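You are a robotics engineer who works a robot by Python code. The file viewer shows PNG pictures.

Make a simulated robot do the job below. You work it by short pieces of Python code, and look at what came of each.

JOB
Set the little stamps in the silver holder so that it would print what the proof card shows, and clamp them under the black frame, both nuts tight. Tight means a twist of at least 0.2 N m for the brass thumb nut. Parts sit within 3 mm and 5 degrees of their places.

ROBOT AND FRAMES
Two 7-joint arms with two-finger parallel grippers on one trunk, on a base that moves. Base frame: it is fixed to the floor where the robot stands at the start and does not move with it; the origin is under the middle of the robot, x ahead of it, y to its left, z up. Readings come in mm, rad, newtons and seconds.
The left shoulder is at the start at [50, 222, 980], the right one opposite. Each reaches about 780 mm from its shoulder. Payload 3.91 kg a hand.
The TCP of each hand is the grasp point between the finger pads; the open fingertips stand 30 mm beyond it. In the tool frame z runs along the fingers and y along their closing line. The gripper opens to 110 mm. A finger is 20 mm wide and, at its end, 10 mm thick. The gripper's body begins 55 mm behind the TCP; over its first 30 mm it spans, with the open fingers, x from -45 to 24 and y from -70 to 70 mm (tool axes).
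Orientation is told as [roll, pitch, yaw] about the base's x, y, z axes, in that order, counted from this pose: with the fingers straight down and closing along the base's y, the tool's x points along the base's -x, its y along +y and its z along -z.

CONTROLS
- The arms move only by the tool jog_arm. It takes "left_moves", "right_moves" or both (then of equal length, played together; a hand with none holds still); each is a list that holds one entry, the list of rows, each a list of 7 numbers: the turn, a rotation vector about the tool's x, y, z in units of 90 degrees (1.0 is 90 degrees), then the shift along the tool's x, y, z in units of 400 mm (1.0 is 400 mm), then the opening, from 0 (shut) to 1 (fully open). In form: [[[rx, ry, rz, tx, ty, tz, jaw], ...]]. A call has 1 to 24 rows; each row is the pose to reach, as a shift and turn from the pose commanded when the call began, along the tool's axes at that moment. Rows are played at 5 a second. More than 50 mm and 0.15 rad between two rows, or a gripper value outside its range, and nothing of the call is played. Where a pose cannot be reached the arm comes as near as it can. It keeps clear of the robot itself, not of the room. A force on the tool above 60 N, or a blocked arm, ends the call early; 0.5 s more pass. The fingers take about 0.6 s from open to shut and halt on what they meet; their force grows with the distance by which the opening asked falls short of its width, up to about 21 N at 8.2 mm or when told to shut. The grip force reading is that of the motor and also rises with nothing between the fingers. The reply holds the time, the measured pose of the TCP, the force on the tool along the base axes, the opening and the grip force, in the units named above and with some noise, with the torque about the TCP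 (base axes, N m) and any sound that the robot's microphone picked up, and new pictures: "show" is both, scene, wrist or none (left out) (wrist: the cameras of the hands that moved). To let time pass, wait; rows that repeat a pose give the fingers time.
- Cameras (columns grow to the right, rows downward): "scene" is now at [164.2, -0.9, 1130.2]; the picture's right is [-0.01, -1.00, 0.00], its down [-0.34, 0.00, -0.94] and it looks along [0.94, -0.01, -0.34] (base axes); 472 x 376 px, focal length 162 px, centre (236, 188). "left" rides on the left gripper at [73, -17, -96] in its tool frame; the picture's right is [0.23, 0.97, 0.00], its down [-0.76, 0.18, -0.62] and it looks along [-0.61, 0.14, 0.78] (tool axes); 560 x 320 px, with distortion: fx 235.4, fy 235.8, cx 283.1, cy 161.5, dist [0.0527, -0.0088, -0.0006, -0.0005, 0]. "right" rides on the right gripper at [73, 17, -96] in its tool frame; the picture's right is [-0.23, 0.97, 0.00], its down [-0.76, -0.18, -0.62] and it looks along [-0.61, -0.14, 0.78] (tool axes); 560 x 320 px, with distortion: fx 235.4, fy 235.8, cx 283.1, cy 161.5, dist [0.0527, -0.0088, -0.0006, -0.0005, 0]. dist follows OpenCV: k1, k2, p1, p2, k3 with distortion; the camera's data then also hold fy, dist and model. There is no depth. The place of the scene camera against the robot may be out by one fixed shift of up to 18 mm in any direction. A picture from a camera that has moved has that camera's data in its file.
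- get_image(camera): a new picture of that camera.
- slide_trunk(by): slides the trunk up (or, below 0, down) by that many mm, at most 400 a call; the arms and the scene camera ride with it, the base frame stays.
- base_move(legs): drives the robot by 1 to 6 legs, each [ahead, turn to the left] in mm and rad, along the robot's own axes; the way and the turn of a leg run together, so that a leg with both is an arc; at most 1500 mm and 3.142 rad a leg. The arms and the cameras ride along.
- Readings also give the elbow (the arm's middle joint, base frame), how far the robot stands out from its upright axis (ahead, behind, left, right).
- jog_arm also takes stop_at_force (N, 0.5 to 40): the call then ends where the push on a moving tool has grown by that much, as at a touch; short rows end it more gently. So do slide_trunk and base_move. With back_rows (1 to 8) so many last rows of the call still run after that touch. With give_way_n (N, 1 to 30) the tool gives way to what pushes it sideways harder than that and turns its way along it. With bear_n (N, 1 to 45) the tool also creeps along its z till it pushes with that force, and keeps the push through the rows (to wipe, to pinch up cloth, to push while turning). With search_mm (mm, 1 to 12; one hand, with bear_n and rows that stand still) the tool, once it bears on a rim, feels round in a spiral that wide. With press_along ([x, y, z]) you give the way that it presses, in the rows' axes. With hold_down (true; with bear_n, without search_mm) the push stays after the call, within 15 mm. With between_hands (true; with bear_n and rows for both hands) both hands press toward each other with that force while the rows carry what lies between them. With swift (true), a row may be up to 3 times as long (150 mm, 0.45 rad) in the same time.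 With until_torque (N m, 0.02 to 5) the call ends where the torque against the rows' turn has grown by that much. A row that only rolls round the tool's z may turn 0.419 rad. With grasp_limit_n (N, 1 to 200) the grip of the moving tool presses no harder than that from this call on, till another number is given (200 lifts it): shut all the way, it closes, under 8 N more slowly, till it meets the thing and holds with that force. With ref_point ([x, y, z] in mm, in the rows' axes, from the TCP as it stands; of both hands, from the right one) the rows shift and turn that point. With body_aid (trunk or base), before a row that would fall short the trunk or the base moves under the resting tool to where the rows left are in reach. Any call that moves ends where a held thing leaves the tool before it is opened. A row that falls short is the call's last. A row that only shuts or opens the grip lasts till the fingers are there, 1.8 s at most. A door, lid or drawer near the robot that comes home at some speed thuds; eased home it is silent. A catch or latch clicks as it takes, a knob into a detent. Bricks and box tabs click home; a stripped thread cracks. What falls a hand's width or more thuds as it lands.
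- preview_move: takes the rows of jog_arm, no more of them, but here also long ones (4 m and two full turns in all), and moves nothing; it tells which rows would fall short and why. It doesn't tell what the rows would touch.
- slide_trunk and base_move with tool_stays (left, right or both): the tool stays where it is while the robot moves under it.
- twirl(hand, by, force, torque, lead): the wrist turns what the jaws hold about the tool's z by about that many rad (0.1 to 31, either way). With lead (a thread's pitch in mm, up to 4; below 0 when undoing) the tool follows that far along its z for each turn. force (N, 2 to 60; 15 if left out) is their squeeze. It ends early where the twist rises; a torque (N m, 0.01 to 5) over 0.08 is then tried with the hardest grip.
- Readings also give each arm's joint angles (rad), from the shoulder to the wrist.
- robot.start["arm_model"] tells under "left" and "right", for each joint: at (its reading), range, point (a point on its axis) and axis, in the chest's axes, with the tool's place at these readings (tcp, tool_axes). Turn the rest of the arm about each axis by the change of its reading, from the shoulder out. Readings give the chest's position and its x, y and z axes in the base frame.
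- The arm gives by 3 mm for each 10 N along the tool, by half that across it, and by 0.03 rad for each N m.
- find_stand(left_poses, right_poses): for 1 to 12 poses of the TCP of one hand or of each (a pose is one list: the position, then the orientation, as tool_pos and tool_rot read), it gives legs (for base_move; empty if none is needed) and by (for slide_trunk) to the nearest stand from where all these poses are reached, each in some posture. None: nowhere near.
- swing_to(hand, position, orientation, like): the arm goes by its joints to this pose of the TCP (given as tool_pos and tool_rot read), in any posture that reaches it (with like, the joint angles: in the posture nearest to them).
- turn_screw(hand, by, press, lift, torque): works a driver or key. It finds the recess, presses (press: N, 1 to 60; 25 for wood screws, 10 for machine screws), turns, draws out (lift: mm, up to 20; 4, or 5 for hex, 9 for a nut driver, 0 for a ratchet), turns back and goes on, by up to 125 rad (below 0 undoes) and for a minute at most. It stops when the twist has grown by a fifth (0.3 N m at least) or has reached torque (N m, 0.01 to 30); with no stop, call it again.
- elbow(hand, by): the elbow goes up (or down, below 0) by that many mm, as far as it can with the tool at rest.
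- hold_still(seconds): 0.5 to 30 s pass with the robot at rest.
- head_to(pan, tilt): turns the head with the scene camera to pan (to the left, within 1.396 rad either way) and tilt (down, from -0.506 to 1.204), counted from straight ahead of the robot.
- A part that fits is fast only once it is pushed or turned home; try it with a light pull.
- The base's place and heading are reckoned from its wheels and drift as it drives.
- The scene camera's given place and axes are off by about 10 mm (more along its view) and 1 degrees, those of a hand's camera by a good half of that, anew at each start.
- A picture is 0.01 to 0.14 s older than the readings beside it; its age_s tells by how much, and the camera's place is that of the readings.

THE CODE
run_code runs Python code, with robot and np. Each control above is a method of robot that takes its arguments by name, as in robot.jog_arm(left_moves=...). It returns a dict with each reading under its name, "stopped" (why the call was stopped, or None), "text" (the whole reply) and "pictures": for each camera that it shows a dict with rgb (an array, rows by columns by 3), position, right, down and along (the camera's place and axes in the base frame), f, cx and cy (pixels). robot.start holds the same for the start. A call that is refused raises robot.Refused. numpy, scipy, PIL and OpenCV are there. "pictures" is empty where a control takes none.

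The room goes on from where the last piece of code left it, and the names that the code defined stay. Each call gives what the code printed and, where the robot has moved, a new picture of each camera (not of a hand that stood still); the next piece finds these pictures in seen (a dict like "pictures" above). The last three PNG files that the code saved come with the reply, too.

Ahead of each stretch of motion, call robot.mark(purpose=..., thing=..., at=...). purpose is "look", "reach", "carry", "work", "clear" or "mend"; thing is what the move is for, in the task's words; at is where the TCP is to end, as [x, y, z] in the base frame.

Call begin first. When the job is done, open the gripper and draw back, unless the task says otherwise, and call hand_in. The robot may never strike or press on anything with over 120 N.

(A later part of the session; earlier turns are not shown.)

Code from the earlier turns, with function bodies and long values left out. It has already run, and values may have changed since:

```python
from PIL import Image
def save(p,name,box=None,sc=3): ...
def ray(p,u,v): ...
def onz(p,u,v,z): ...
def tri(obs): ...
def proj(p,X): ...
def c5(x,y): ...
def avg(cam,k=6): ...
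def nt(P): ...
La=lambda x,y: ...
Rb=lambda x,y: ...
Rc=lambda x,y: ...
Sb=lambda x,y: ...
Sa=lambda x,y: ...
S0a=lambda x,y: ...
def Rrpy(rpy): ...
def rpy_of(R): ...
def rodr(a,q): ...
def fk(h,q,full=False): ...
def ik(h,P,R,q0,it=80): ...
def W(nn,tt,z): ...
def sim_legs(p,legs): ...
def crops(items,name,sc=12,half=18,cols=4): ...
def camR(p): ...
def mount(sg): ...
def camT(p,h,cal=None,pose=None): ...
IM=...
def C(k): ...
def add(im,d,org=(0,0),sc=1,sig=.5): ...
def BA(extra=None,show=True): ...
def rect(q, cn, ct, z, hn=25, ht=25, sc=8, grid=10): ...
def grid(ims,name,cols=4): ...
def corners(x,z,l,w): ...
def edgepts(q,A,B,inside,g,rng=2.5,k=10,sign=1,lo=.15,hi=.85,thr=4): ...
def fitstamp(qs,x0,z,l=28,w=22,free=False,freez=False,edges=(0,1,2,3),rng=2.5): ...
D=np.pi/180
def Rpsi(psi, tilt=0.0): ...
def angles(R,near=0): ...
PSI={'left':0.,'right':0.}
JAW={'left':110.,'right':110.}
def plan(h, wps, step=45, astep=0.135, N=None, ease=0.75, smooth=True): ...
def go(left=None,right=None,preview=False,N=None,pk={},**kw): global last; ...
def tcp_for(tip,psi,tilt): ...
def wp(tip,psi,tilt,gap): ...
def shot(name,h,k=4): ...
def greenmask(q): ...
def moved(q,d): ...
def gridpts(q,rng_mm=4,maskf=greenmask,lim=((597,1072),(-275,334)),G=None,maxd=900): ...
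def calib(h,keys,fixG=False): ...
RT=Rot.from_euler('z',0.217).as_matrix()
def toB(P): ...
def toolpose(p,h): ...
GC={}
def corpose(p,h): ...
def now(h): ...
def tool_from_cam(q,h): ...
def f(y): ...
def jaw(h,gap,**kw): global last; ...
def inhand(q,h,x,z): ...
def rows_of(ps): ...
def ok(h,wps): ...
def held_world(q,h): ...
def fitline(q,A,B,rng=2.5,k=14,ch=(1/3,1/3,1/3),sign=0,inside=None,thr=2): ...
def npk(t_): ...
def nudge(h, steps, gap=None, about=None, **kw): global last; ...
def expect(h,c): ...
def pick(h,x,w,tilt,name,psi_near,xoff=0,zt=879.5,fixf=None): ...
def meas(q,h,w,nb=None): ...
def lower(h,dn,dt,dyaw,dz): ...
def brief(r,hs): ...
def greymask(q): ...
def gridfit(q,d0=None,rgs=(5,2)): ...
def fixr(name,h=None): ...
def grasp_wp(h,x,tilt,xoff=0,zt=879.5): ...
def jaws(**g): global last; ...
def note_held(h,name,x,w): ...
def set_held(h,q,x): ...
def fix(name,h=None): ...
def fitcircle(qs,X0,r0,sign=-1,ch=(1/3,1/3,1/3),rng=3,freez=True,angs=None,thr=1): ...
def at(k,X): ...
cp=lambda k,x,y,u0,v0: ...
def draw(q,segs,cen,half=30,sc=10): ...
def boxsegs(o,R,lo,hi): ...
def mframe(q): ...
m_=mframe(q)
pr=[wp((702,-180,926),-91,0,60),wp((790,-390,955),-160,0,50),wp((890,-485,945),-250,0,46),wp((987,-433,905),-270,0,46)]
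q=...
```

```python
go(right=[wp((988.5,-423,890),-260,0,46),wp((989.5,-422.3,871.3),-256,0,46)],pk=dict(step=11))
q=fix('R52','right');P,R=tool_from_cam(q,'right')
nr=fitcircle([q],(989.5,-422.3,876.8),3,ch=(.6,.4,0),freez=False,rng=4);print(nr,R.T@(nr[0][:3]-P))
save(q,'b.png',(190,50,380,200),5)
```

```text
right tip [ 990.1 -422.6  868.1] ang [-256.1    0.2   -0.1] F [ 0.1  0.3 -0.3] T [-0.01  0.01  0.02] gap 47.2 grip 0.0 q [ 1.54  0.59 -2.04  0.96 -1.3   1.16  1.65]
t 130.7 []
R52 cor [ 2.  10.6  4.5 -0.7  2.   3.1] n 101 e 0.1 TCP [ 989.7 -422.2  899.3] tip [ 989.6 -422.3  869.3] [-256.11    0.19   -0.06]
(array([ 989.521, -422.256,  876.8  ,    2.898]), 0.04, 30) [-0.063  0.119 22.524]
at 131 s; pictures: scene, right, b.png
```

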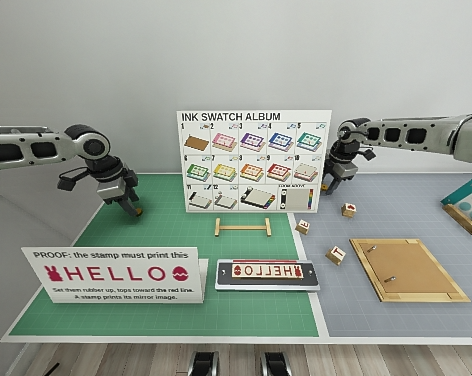

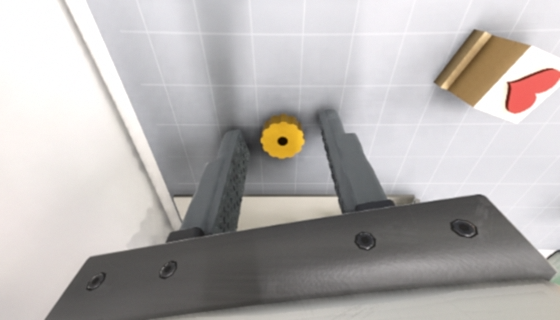

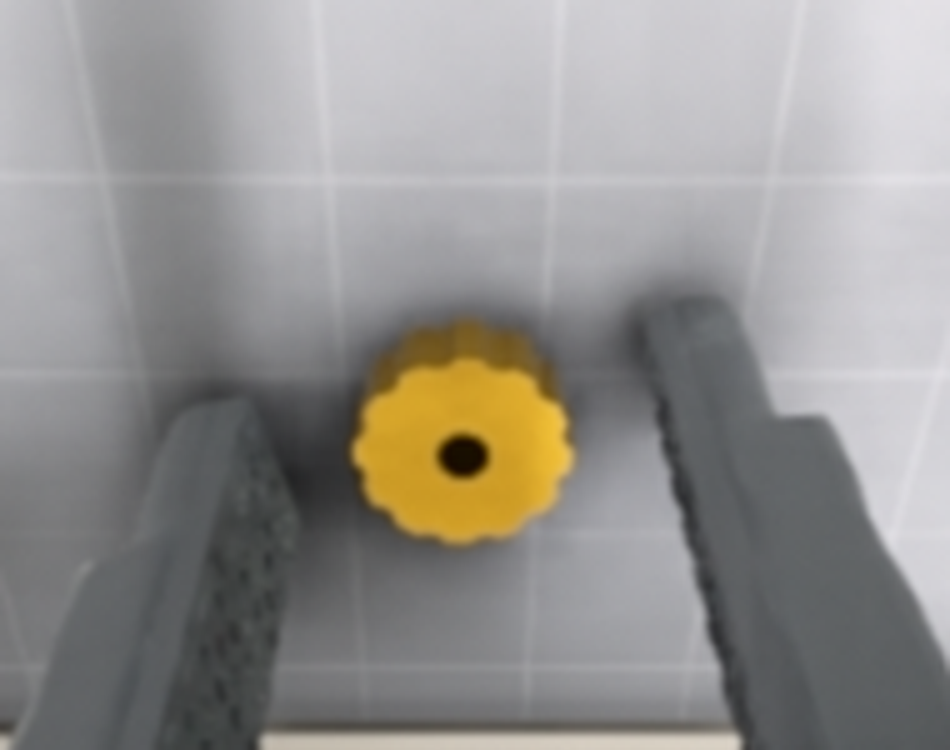

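```python
jaws(right=0)
def nut_in_hand(q,h,z0):
    P,R=tool_from_cam(q,h);c=P+R@np.array([0,0,z0]);x=fitcircle([q],c,2.9,ch=(.6,.4,0),freez=False,rng=4)
    v=R.T@(x[0][:3]-P);print('nut in hand',v.round(2),'r',round(x[0][3],2),x[1:]);return v
q=fix('R53','right');P,R=tool_from_cam(q,'right');NZ={'right':P[2]-876.8};v=nut_in_hand(q,'right',NZ['right'])
pr=[wp((984,-432,912),-256,0,0),wp((880,-478,945),-235,0,0),wp((770,-380,947),-130,0,0),wp((700,-274,919),-65,0,0)]
expect('right',(5.5,5.5,4,0,-1,4))
if 22<last['right_finger_gap']<28 and ok('right',pr+[wp((700,-274,897),-65,0,0),wp((700,-274,897),-117,0,0)]):
    robot.mark(purpose='carry',thing='right brass thumb nut',at=toB(wp((700,-273.7,909),-65,0,0)))
    go(right=pr)
    q=fix('R54','right');v=nut_in_hand(q,'right',NZ['right'])
    Image.fromarray(rect(q,701,-260,891.5,40,70,9)).save('a.png')
```

```text
right tip [ 989.7 -422.6  869.4] ang [-256.1    0.2   -0. ] F [ 0.2 -0.1  0.2] T [ 0.02 -0.   -0.01] gap 24.3 grip 21.1 q [ 1.54  0.59 -2.04  0.96 -1.3   1.16  1.65]
t 131.5 []
R53 cor [ 1.8 10.5  4.7 -0.1  0.4  2.8] n 115 e 0.11 TCP [ 989.5 -422.5  899.6] tip [ 989.5 -422.6  869.6] [-256.14    0.21    0.05]
nut in hand [-0.36 -0.08 22.82] r 2.91 (0.04, 30)
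36 every row is in reach
right tip [ 698.1 -271.8  919.8] ang [-65.1   0.2  -0.3] F [-1.  -0.1  0.5] T [ 0.01 -0.    0.02] gap 24.3 grip 20.9 q [ 1.78  0.79 -2.14  2.43 -1.8   1.18 -0.36]
t 138.0 []
R54 cor [ 7.2  7.3  2.4 -3.1  1.3  3.4] n 111 e 0.09 TCP [ 699.7 -270.1  948.2] tip [ 699.7 -270.   918.2] [-65.18   0.1   -0.14]
nut in hand [-0.35 -0.06 22.82] r 2.91 (0.04, 30)
at 138 s; pictures: scene, right, a.png
```

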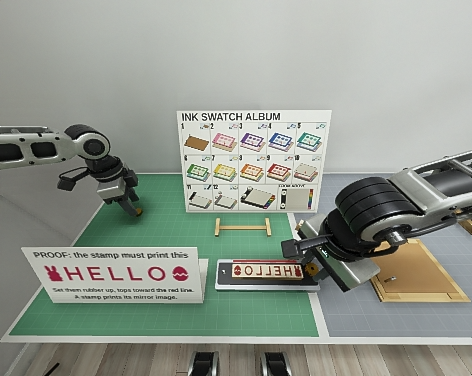

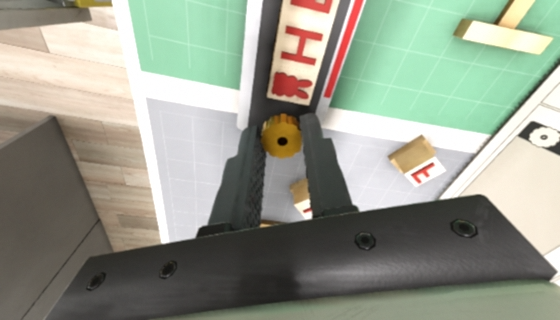

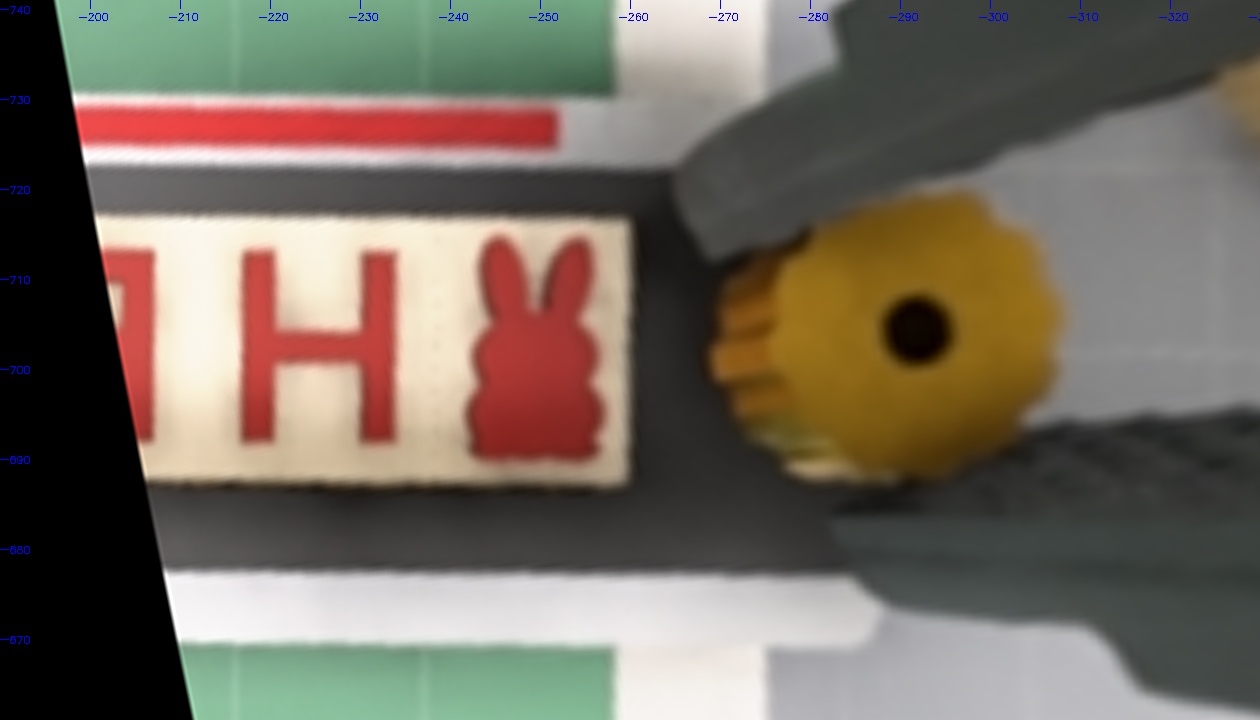

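```python
STUD={'right':np.array([700.1,-273.8]),'left':np.array([701.4,-81.1])};NV={'right':v}
def nutpos(q,h):
    P,R=tool_from_cam(q,h);c=P+R@(NV[h]+[0,0,13.8]);print('nut bottom',c.round(2),'off',(STUD[h]-c[:2]).round(2));return c
c=nutpos(q,'right');d=np.r_[STUD['right'],905.3]-c
nudge('right',[d*.6,d])
q=fix('R55','right');c=nutpos(q,'right');d=STUD['right']-c[:2]
assert np.abs(d).max()<2
nudge('right',[(*d,0)]+[(*d,-z) for z in np.arange(1,9.1,1)],stop_at_force=4)
q=fix('R56','right');c=nutpos(q,'right');nut_in_hand(q,'right',NZ['right'])
save(q,'b.png',(190,50,380,200),6)
```

```text
nut bottom [ 699.82 -270.34  911.54] off [ 0.28 -3.46]
right tip [ 701.6 -274.8  911.4] ang [-65.2   0.   -0.2] F [-0.1  0.4 -0.6] T [-0.01 -0.02  0.01] gap 24.3 grip 21.6 q [ 1.76  0.8  -2.15  2.42 -1.83  1.18 -0.38]
t 138.9 []
R55 cor [ 6.8  7.8  2.4 -0.1  2.9  3.9] n 113 e 0.1 TCP [ 701.1 -274.4  941.4] tip [ 701.2 -274.3  911.4] [-65.21   0.22  -0.2 ]
nut bottom [ 701.29 -274.59  904.81] off [-1.19  0.79]
right tip [ 701.1 -273.5  899.3] ang [-65.2   0.5  -0.1] F [-0.7  2.2 -0.7] T [0.08 0.02 0.01] gap 24.3 grip 20.7 q [ 1.74  0.8  -2.17  2.41 -1.86  1.16 -0.37]
t 141.7 ['stopped in row 10 (right hand): the force on the tool changed by as mu']
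R56 cor [ 5.4  7.1  5.8 -1.3 -1.1  3.1] n 106 e 0.1 TCP [ 699.7 -274.5  932.7] tip [ 699.8 -274.2  902.7] [-65.21   0.38  -0.26]
nut bottom [ 699.87 -274.52  896.08] off [0.23 0.72]
nut in hand [-0.27 -0.06 22.82] r 2.89 (0.1, 30)
at 142 s; pictures: scene, right, b.png
```

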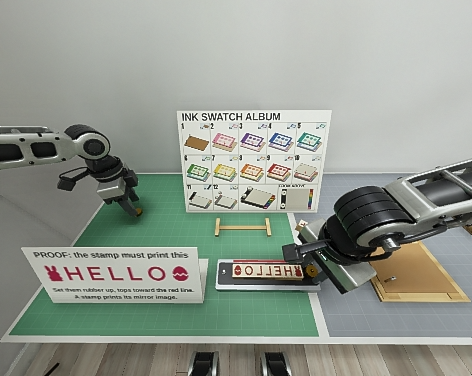

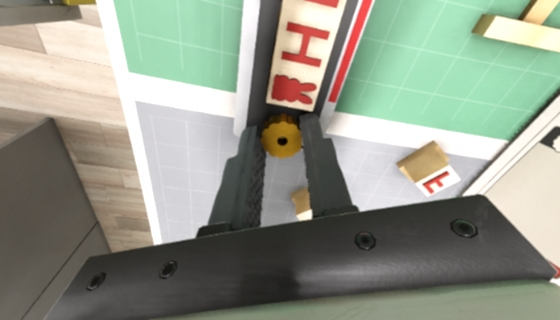

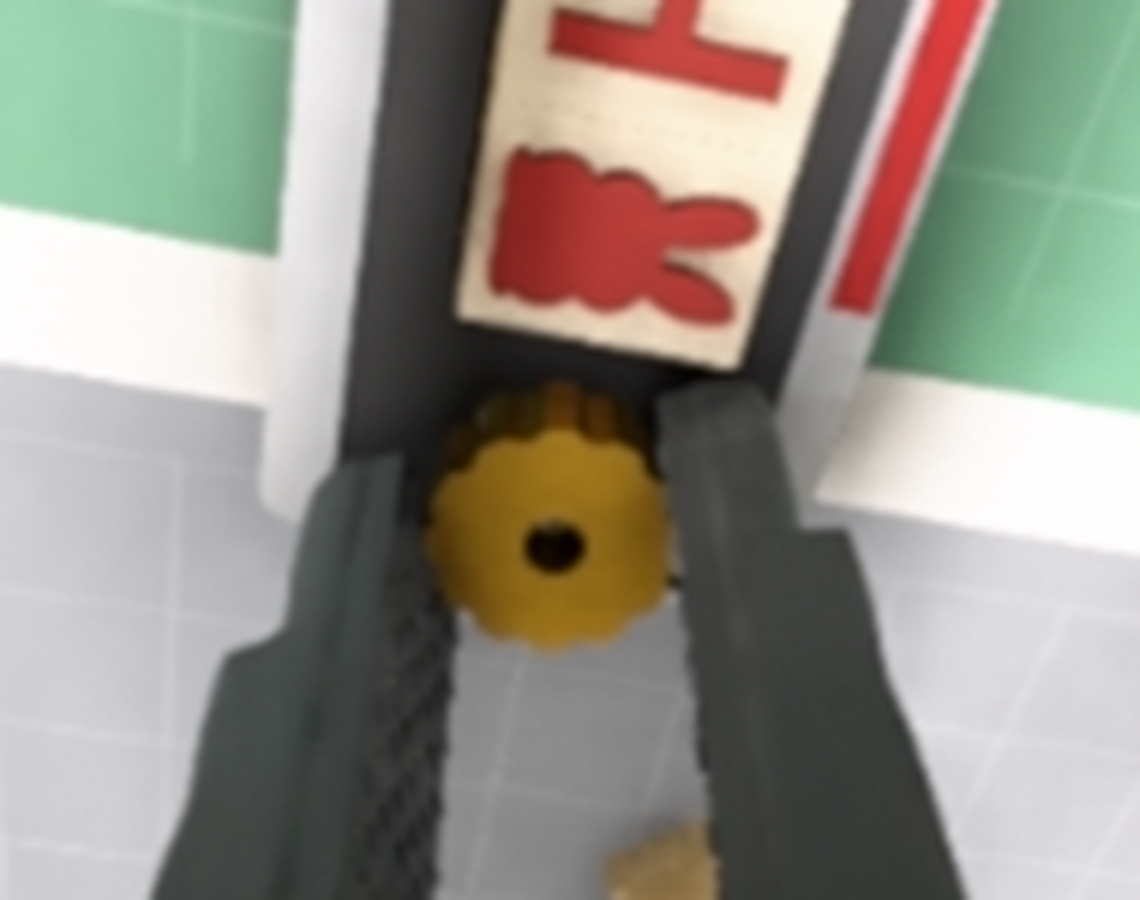

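```python
robot.mark(purpose='work',thing='right brass thumb nut',at=toB(wp((700.1,-273.8,898),-90,0,0)))
a=(PSI['right']+120.5)/90
last=robot.jog_arm(right_moves=[[[0,0,float(a*f),0,0,0,0] for f in(0,.15,.35,.6,.85,1)]],bear_n=4,until_torque=0.15);PSI['right']=-120;brief(last,['right'])
q=fix('R57','right');c=nutpos(q,'right');nut_in_hand(q,'right',NZ['right'])
print(fitline(q,(668.5,-215,885.4),(668.3,-255,885.4)))
save(q,'b.png',(190,50,380,200),6)
```

```text
right tip [ 699.5 -274.7  905.2] ang [-120.5    0.2   -0.5] F [0.5 1.7 5.8] T [0.07 0.   0.02] gap 24.3 grip 20.9 q [ 1.62  0.84 -2.04  2.41 -1.89  1.26  0.57]
t 143.4 []
R57 cor [6.  7.3 3.3 0.5 0.9 2.2] n 122 e 0.11 TCP [ 699.9 -274.5  932.6] tip [ 700.1 -274.5  902.6] [-120.52    0.2    -0.34]
nut bottom [ 699.88 -274.72  896.01] off [0.22 0.92]
nut in hand [-0.19 -0.03 22.82] r 2.9 (0.07, 30)
[668.383  -0.7    14.      0.022]
at 143 s; pictures: scene, right, b.png
```

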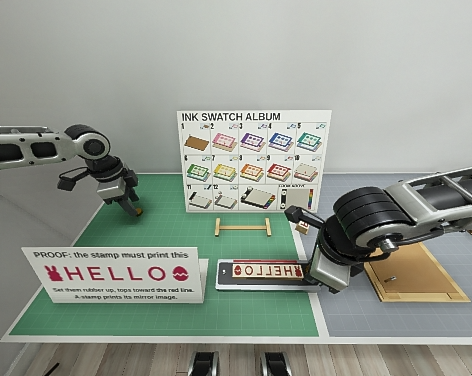

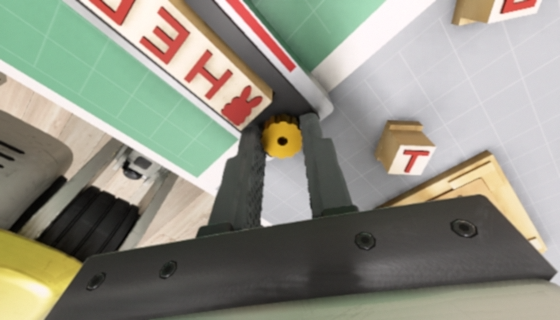

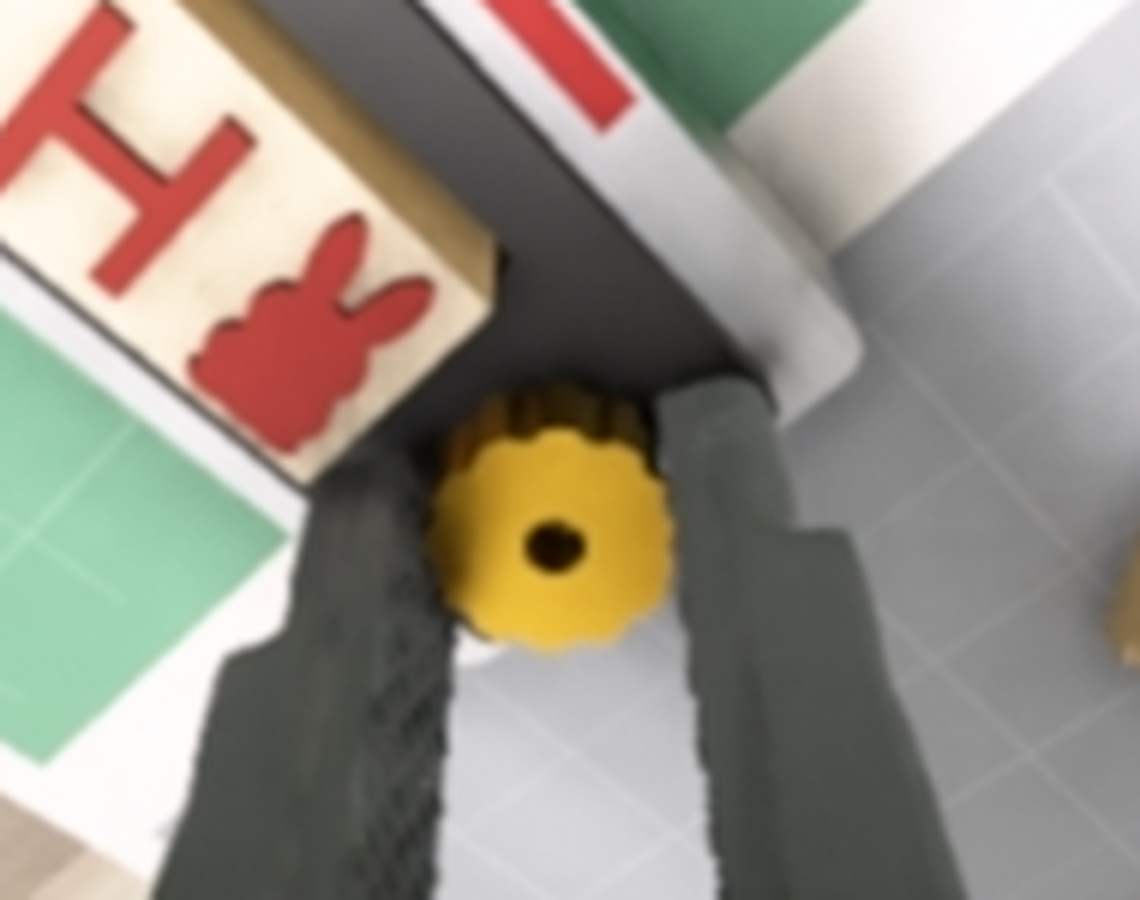

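```python
AX={'right':np.array([699.9,-274.6])};ZN={'right':909.8}
def nutz(h,name):
    q=fix(name,h);x=fitcircle([q],(*AX[h],ZN[h]),2.9,ch=(.6,.4,0),freez=False,rng=4)[0]
    o=q['position'];d=x[:3]-o;s_=(AX[h]-o[:2])@d[:2]/(d[:2]@d[:2]);X=o+s_*d;ZN[h]=X[2];print('nut top',X.round(2),'r',round(x[3],2));return q
def regrip(h,deg=60,up=.75,dxy=(0,0)):
    global last
    a=-deg/90;P,R=now(h);v=[float(x) for x in R.T@np.r_[dxy,up]/400];o=34/110
    rows=[[0,0,0,0,0,0,o]]+[[0,0,a*f,*[x*f for x in v],o] for f in(.33,.7,1)]+[[0,0,a,*v,0]]
    last=robot.jog_arm(**{h+'_moves':[rows]});PSI[h]+=deg;JAW[h]=0;return last
def turn(h,deg=60,down=.9,fs=(.2,.48,.76,1),tq=.12):
    global last
    last=robot.jog_arm(**{h+'_moves':[[[0,0,float(deg/90*f),0,0,float(down*min(1,2*f)/400),0] for f in fs]]},until_torque=tq);PSI[h]-=deg;return last
def short(r,h): return f"F{(RT.T@r[h+'_contact_force']).round(1)} Tz {r[h+'_torque'][2]} gap {r[h+'_finger_gap']} yaw {r[h+'_tool_rot'][2]/D-12.43:.1f} t {r['t']} {r['stopped'] or ''} "+' '.join(l for l in r['text'].split('\n') if 'sound' in l or 'heard' in l)
def strokes(h,k,**kw):
    for i in range(k):
        a=regrip(h);s1=short(a,h)
        if a['stopped'] or not 22<a[h+'_finger_gap']<28 or np.linalg.norm(a[h+'_contact_force'])>9: print('halt',s1);return False
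        b=turn(h,**kw);print(s1,'|',short(b,h))
        if b['stopped'] or abs(b[h+'_torque'][2])>.12 or np.linalg.norm(b[h+'_contact_force'])>10: return False
    return True
strokes('right',2);q=nutz('right','R58')
if strokes('right',4): pass
q=nutz('right','R59');save(q,'b.png',(190,50,380,200),6)
```

```text
F[ 0.2 -0.  -1. ] Tz 0.05 gap 24.3 yaw -60.4 t 145.8   | F[-0.3 -3.9  0.1] Tz 0.01 gap 24.3 yaw -120.8 t 147.0  
F[ 0.4 -0.7 -0.2] Tz 0.04 gap 24.3 yaw -60.4 t 149.0   | F[0.3 2.4 2.8] Tz 0.02 gap 24.3 yaw -120.6 t 150.2  
R58 cor [ 5.6  7.4  4.7 -2.2  3.2  1.8] n 127 e 0.13 TCP [ 700.5 -273.9  931.2] tip [ 700.6 -273.9  901.2] [-120.52    0.12   -0.21]
nut top [ 700.   -274.69  909.16] r 2.86
F[-0.6 -1.1 -0.3] Tz 0.03 gap 24.3 yaw -60.2 t 152.3   | F[ 1.  -3.2  1.3] Tz 0.0 gap 24.3 yaw -120.7 t 153.6  
F[-0.   0.4 -0.4] Tz 0.04 gap 24.3 yaw -60.2 t 155.3   | F[0.9 2.1 2.6] Tz -0.04 gap 24.3 yaw -120.8 t 156.6  
F[-0.7  0.9 -0.3] Tz 0.03 gap 24.3 yaw -60.4 t 158.5   | F[-2.8 -2.   4.3] Tz -0.01 gap 24.3 yaw -120.8 t 159.7  
F[-0.5 -1.1 -0.1] Tz 0.05 gap 24.3 yaw -60.8 t 162.1   | F[ 0.7  0.5 -0.2] Tz 0.04 gap 24.3 yaw -120.5 t 163.3  
R59 cor [ 6.4  7.2  4.  -1.7  3.1  3.4] n 123 e 0.13 TCP [ 700.2 -274.6  930.3] tip [ 700.2 -274.6  900.3] [-120.46    0.08    0.07]
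nut top [ 700.04 -274.73  908.55] r 2.92
at 163 s; pictures: scene, b.png
```

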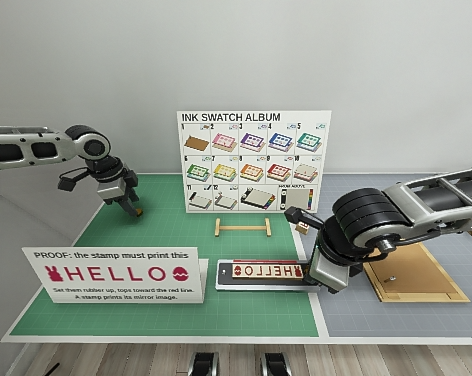

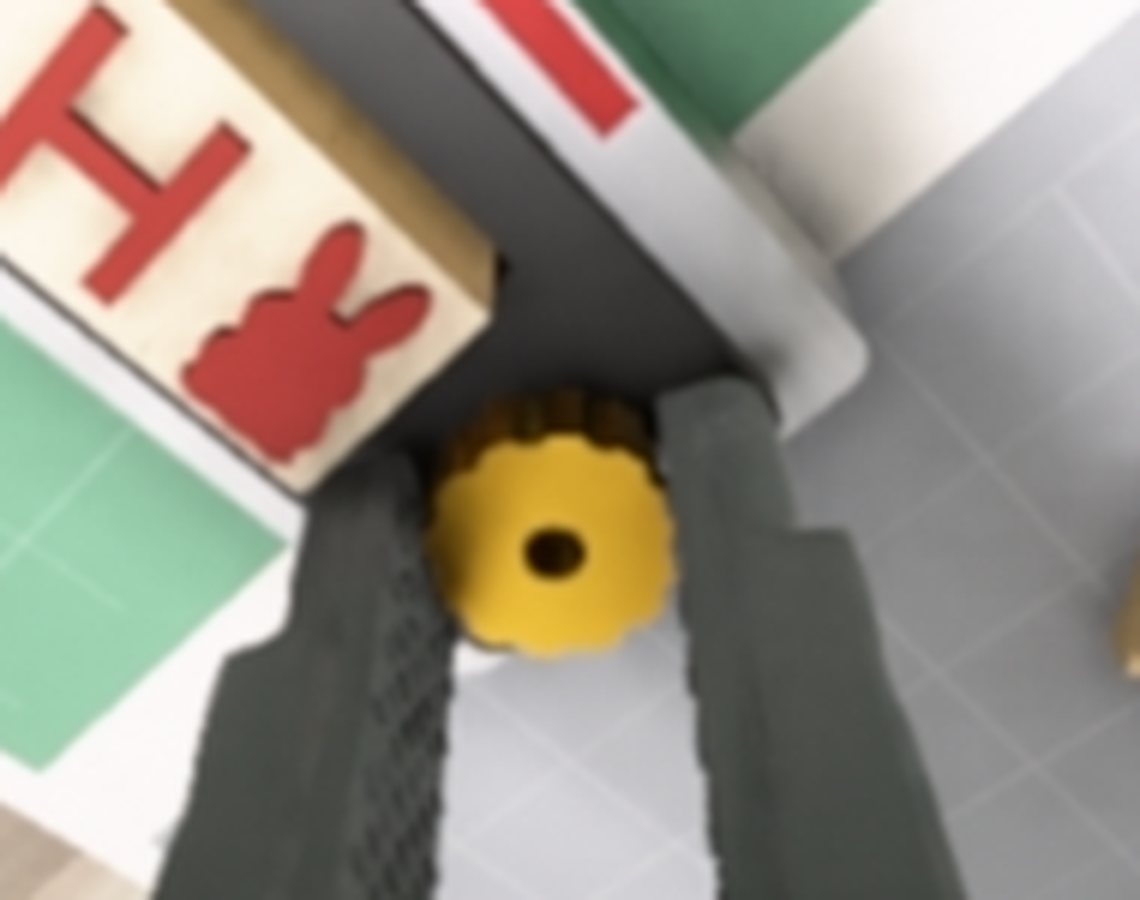

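```python
ql=fix('L60','left')
robot.mark(purpose='reach',thing='left brass thumb nut',at=toB(wp((882.3,202.1,869.5),-64,0,46)))
lr=rows_of(plan('left',[wp((882.3,202.1,869.3),-64,0,46)],step=11));N=len(lr)
o=34/110
rr=[[0,0,0,0,0,0,o]]*2+[[0,0,float(-30/90*(i+1)/(N-2)),0,0,0,o] for i in range(N-2)]
last=robot.jog_arm(left_moves=[lr],right_moves=[rr]);JAW['right']=34;brief(last,['left','right'])
q=fix('L61','left');P,R=tool_from_cam(q,'left');v=nut_in_hand(q,'left',P[2]-876.8)
```

```text
L60 cor [ 1.3 -1.7  2.2 -0.9 -1.4 -0. ] n 294 e 0.1 TCP [881.  196.1 931.3] tip [881.  196.2 901.3] [-70.14   0.29  -0.  ]
left tip [883.2 200.  868.4] ang [-64.3   0.1   0.2] F [-0.3 -0.2  0.1] T [-0.01  0.   -0.01] gap 47.0 grip 0.0 q [ 1.6   0.96 -2.04  1.59  1.59 -1.13 -0.51]
right tip [ 700.2 -273.7  900.4] ang [-90.4   0.1   0.1] F [ 0.   0.1 -0.5] T [-0.02 -0.01 -0.01] gap 34.5 grip 0.1 q [ 1.65  0.82 -2.09  2.4  -1.89  1.22  0.05]
t 164.7 []
L61 cor [ 0.4 -0.7  3.9  2.7 -1.3  0.5] n 219 e 0.09 TCP [882.4 200.9 900.1] tip [882.3 201.  870.1] [-64.3    0.3    0.16]
nut in hand [ 1.13  0.37 23.34] r 3.06 (0.05, 30)
at 165 s; pictures: scene, right, left
```

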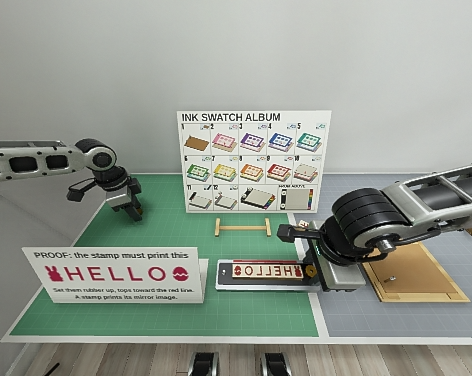

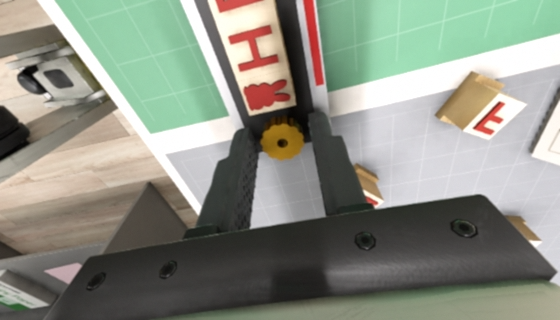

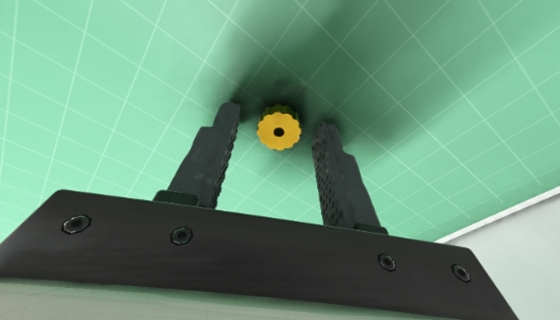

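```python
last=robot.jog_arm(left_moves=[[[0,0,0,1.2/400,.3/400,0,40/110],[0,0,0,1.2/400,.3/400,0,0]]]);JAW['left']=0;brief(last,['left'])
q=fix('L62','left');P,R=tool_from_cam(q,'left');NZ['left']=P[2]-876.8;NV['left']=nut_in_hand(q,'left',NZ['left'])
pl=[wp((879,196,915),-64,0,0),wp((812,10,952),-67,0,0),wp((752,-80,950),-69,0,0),wp((701.4,-83,924),-70,0,0)]
expect('left',(4.7,3,1.5,3,-.8,.5))
if 22<last['left_finger_gap']<28 and ok('left',pl+[wp((701.4,-81,898),-65,0,0),wp((701.4,-81,898),-116,0,0)]):
    robot.mark(purpose='carry',thing='left brass thumb nut',at=toB(wp((701.4,-81.1,903),-70,0,0)))
    go(left=pl,pk=dict(step=28))
    q=shot('L63','left');shot('S63','scene');save(IM['S63'][0],'a.png',(130,170,400,330),6)
    q=fix('L63');NV['left']=nut_in_hand(q,'left',NZ['left']);c=nutpos(q,'left')
```

```text
left tip [882.2 201.7 871.1] ang [-64.1   0.1  -0.4] F [ 0.6 -0.5  1.1] T [-0.   -0.01 -0.02] gap 24.5 grip 21.1 q [ 1.6   0.97 -2.04  1.6   1.58 -1.13 -0.5 ]
t 165.3 []
L62 cor [-0.1 -0.8  2.8  1.1  0.4  1.3] n 231 e 0.09 TCP [881.5 201.4 900. ] tip [881.6 201.5 870. ] [-64.01   0.11  -0.23]
nut in hand [ 1.18 -0.11 23.16] r 3.06 (0.05, 30)
19 every row is in reach
left tip [698.5 -82.  927. ] ang [-70.1  -0.    0.5] F [-0.3  0.4 -0.4] T [ 0.01 -0.02  0.02] gap 24.5 grip 20.9 q [ 1.7   0.34 -1.95  2.22  1.47 -1.22  0.66]
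t 169.2 []
L63 cor [ 3.8  4.   0.4 -0.4 -3.5  3.3] n 126 e 0.06 TCP [697.8 -80.9 955.9] tip [697.6 -81.1 925.9] [-69.93  -0.28   0.45]
nut in hand [ 1.18 -0.09 23.15] r 3.09 (0.06, 30)
nut bottom [697.12 -80.12 918.99] off [ 4.28 -0.98]
at 169 s; pictures: scene, left, a.png
```

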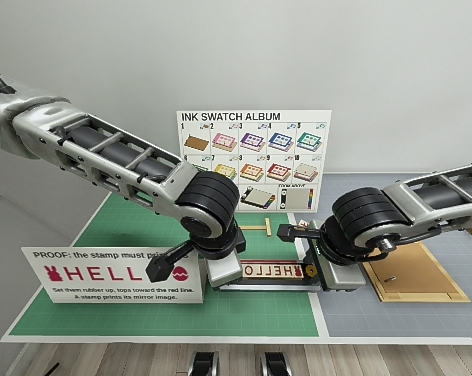

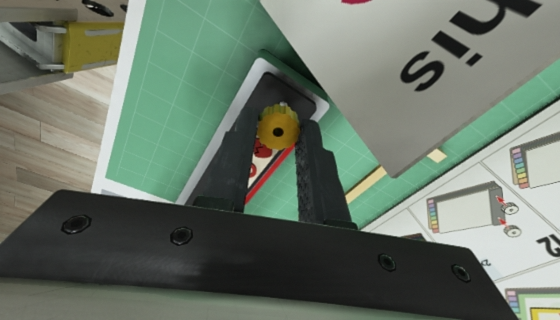

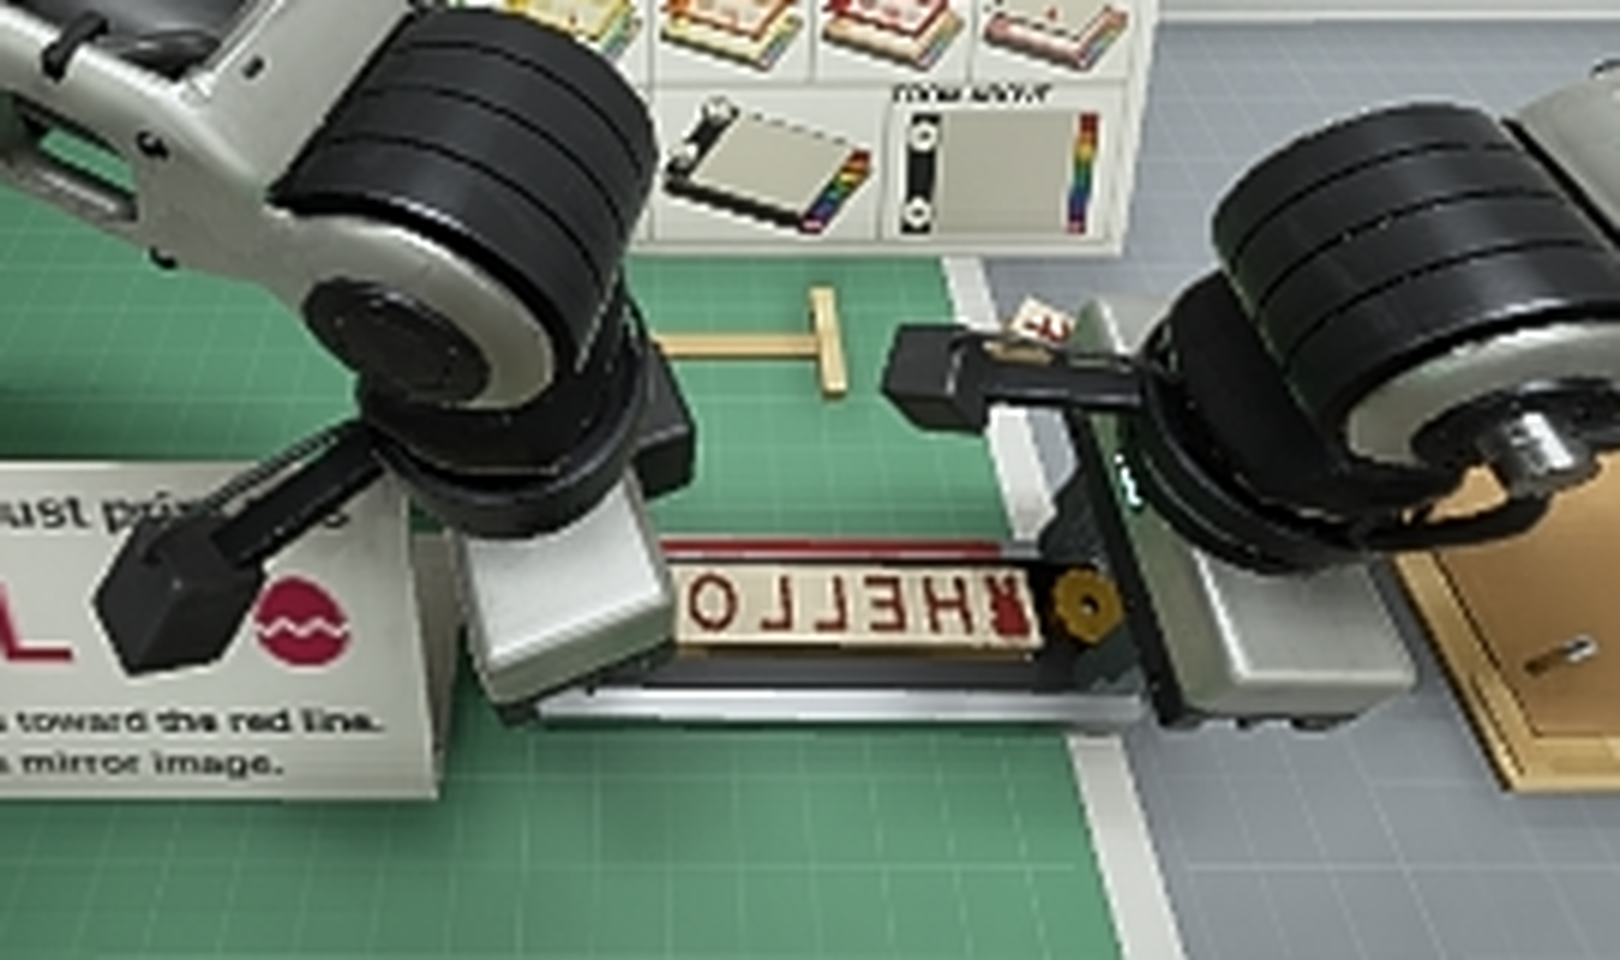

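```python
print('card corner',tri([(q,391.5,179),(GC['S2'],692/3.5-.5,554/3.5+90-.5)]))
for k in('L9','L12','L63'):
    print(k,'near',fitline(GC[k],(669.8,-70,885.4),(669.5,-110,885.4),sign=0),'left',fitline(GC[k],(676,-63.3,885.4),(700,-63.4,885.4)))
Image.fromarray(rect(q,701,-85,903.4,40,40,10)).save('a.png')
```

```text
card corner (array([ 712.589,  -38.122, 1000.125]), [0.8, 0.8])
L9 near [669.704  -0.46   14.      0.079] left [-63.381  -0.47   14.      0.047]
L12 near [669.629  -0.428  14.      0.077] left [-63.416  -0.564  14.      0.03 ]
L63 near [669.552  -0.378  14.      0.034] left [-63.946  -1.741  13.      0.104]
at 169 s; pictures: a.png
```

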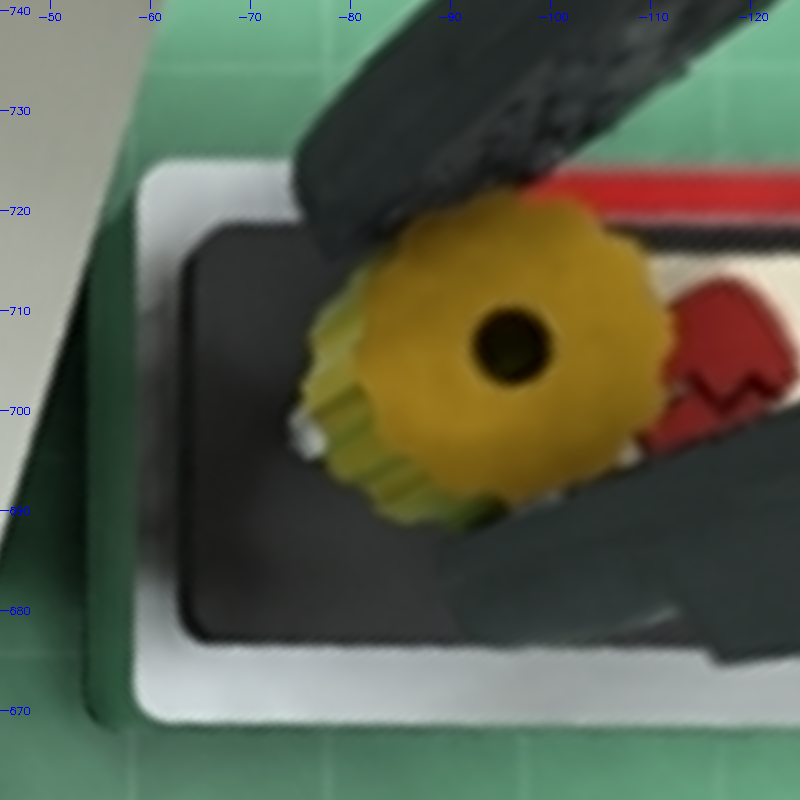

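```python
STUD['left']=np.array([701.35,-81.2])
d=np.r_[STUD['left'],905.5]-c
nudge('left',[d*.35,d*.75,d])
q=fix('L64','left');c=nutpos(q,'left');d=STUD['left']-c[:2]
assert np.abs(d).max()<2.5
nudge('left',[(*d,0)]+[(*d,-z) for z in np.arange(1,c[2]-893.5,1.2)],stop_at_force=4)
q=fix('L65','left');c=nutpos(q,'left');nut_in_hand(q,'left',NZ['left'])
save(q,'b.png',(190,50,380,200),6)
```

```text
left tip [702.8 -81.7 911.4] ang [-69.8  -0.3   0.5] F [-0.6 -0.1 -1.4] T [0.   0.01 0.01] gap 24.5 grip 20.7 q [ 1.67  0.33 -1.97  2.19  1.44 -1.21  0.64]
t 170.0 []
L64 cor [ 5.1  3.7  1.9 -0.5 -2.9  0.8] n 99 e 0.05 TCP [704.4 -81.7 942.9] tip [704.2 -81.9 912.9] [-69.89  -0.27   0.53]
nut bottom [703.65 -80.93 905.91] off [-2.3  -0.27]
left tip [702.6 -82.2 903.7] ang [-69.9  -0.3   0.5] F [-0.3 -0.4 -1.2] T [-0.01  0.02  0.01] gap 24.5 grip 20.9 q [ 1.65  0.32 -1.99  2.18  1.4  -1.2   0.65]
t 172.9 ['stopped in row 11 (left hand): the force on the tool changed by as muc']
L65 cor [ 4.5  3.5  1.3  0.1 -2.1  1.3] n 92 e 0.05 TCP [702.2 -82.1 933.1] tip [702.  -82.3 903.1] [-69.9   -0.29   0.57]
nut bottom [701.44 -81.31 896.11] off [-0.09  0.11]
nut in hand [ 1.12 -0.2  23.15] r 3.04 (0.06, 30)
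at 173 s; pictures: scene, left, b.png
```

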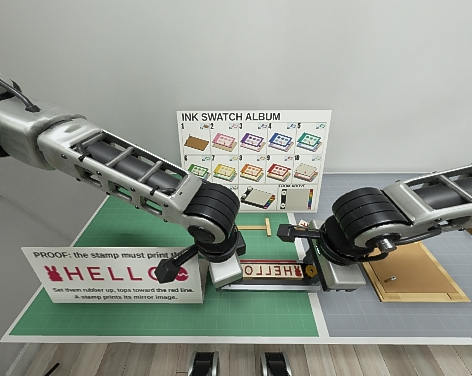

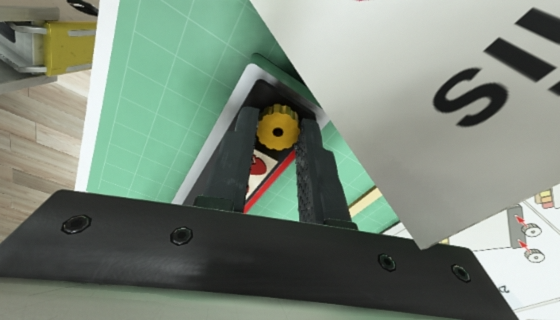

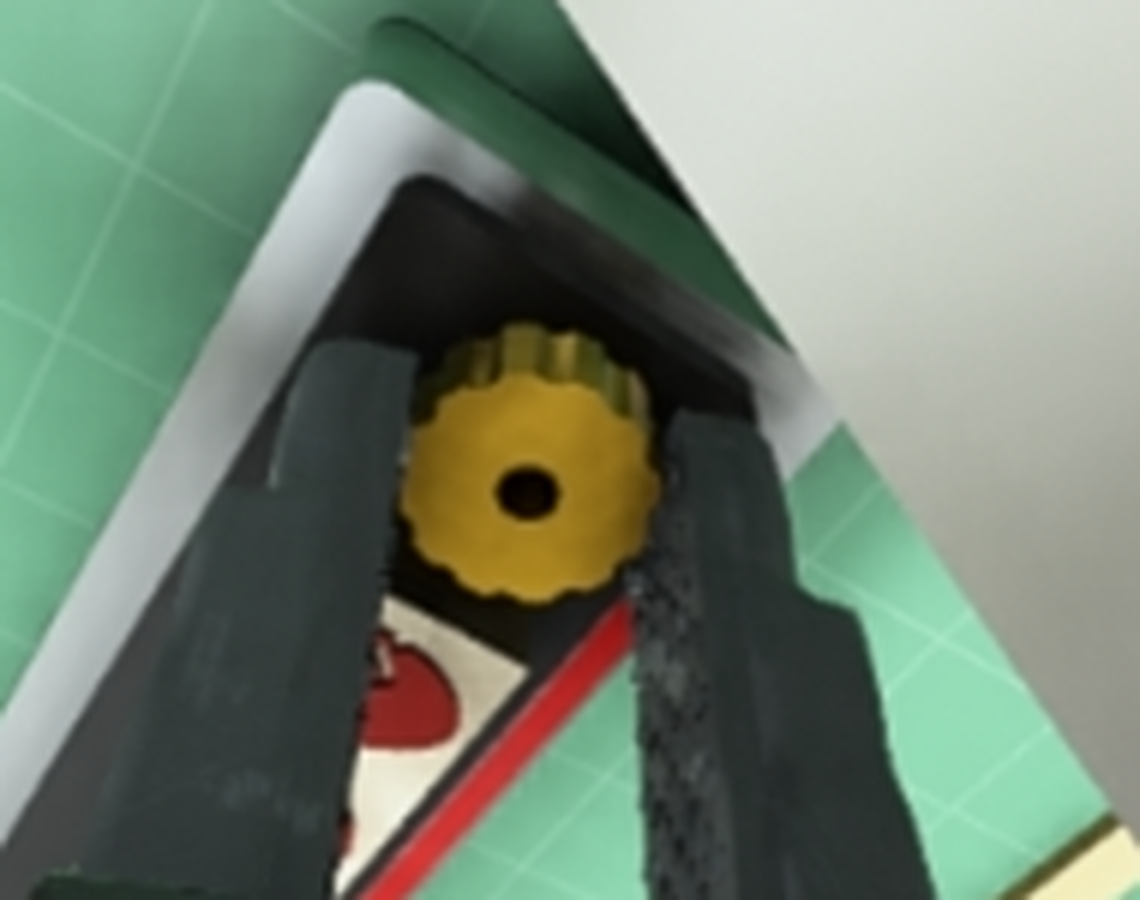

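```python
robot.mark(purpose='work',thing='both brass thumb nuts',at=toB(wp((701.4,-81.1,898),-90,0,0)))
rows=[]
for f in np.linspace(1/7,1,7):
    a=43*D*f;rows.append([0,0,float(a/(np.pi/2)),float(1.1*(1-np.cos(a))/400),float(-1.1*np.sin(a)/400),float(1.4*min(1,3*f)/400),0])
last=robot.jog_arm(left_moves=[rows],until_torque=.12);PSI['left']=-113;brief(last,['left'])
q=shot('L66','left');save(q,'b.png',(190,50,380,200),6)
AX['left']=np.array([701.4,-81.3]);ZN['left']=909.8
q=nutz('left','L66');nut_in_hand(q,'left',NZ['left'])
qr=nutz('right','R66')
```

```text
left tip [701.3 -81.5 902.1] ang [-112.9   -0.3   -0.2] F [0.6 0.3 2.6] T [0.01 0.09 0.02] gap 24.5 grip 21.2 q [ 1.7   0.3  -2.02  2.19  1.43 -1.16 -0.08]
t 174.8 []
L66 cor [ 4.7  2.5  2.   2.2 -0.9  2.1] n 152 e 0.1 TCP [701.4 -82.3 932.8] tip [701.4 -82.4 902.8] [-112.86   -0.23   -0.08]
nut top [701.75 -81.38 909.83] r 3.08
nut in hand [ 0.97 -0.09 23.15] r 3.09 (0.07, 29)
R66 cor [ 6.4  7.3  3.5 -3.1  0.   3.5] n 131 e 0.12 TCP [ 699.9 -273.8  930.2] tip [ 700.  -273.7  900.2] [-90.38   0.04  -0.05]
nut top [ 699.98 -274.62  907.94] r 3.04
at 175 s; pictures: scene, left, b.png
```

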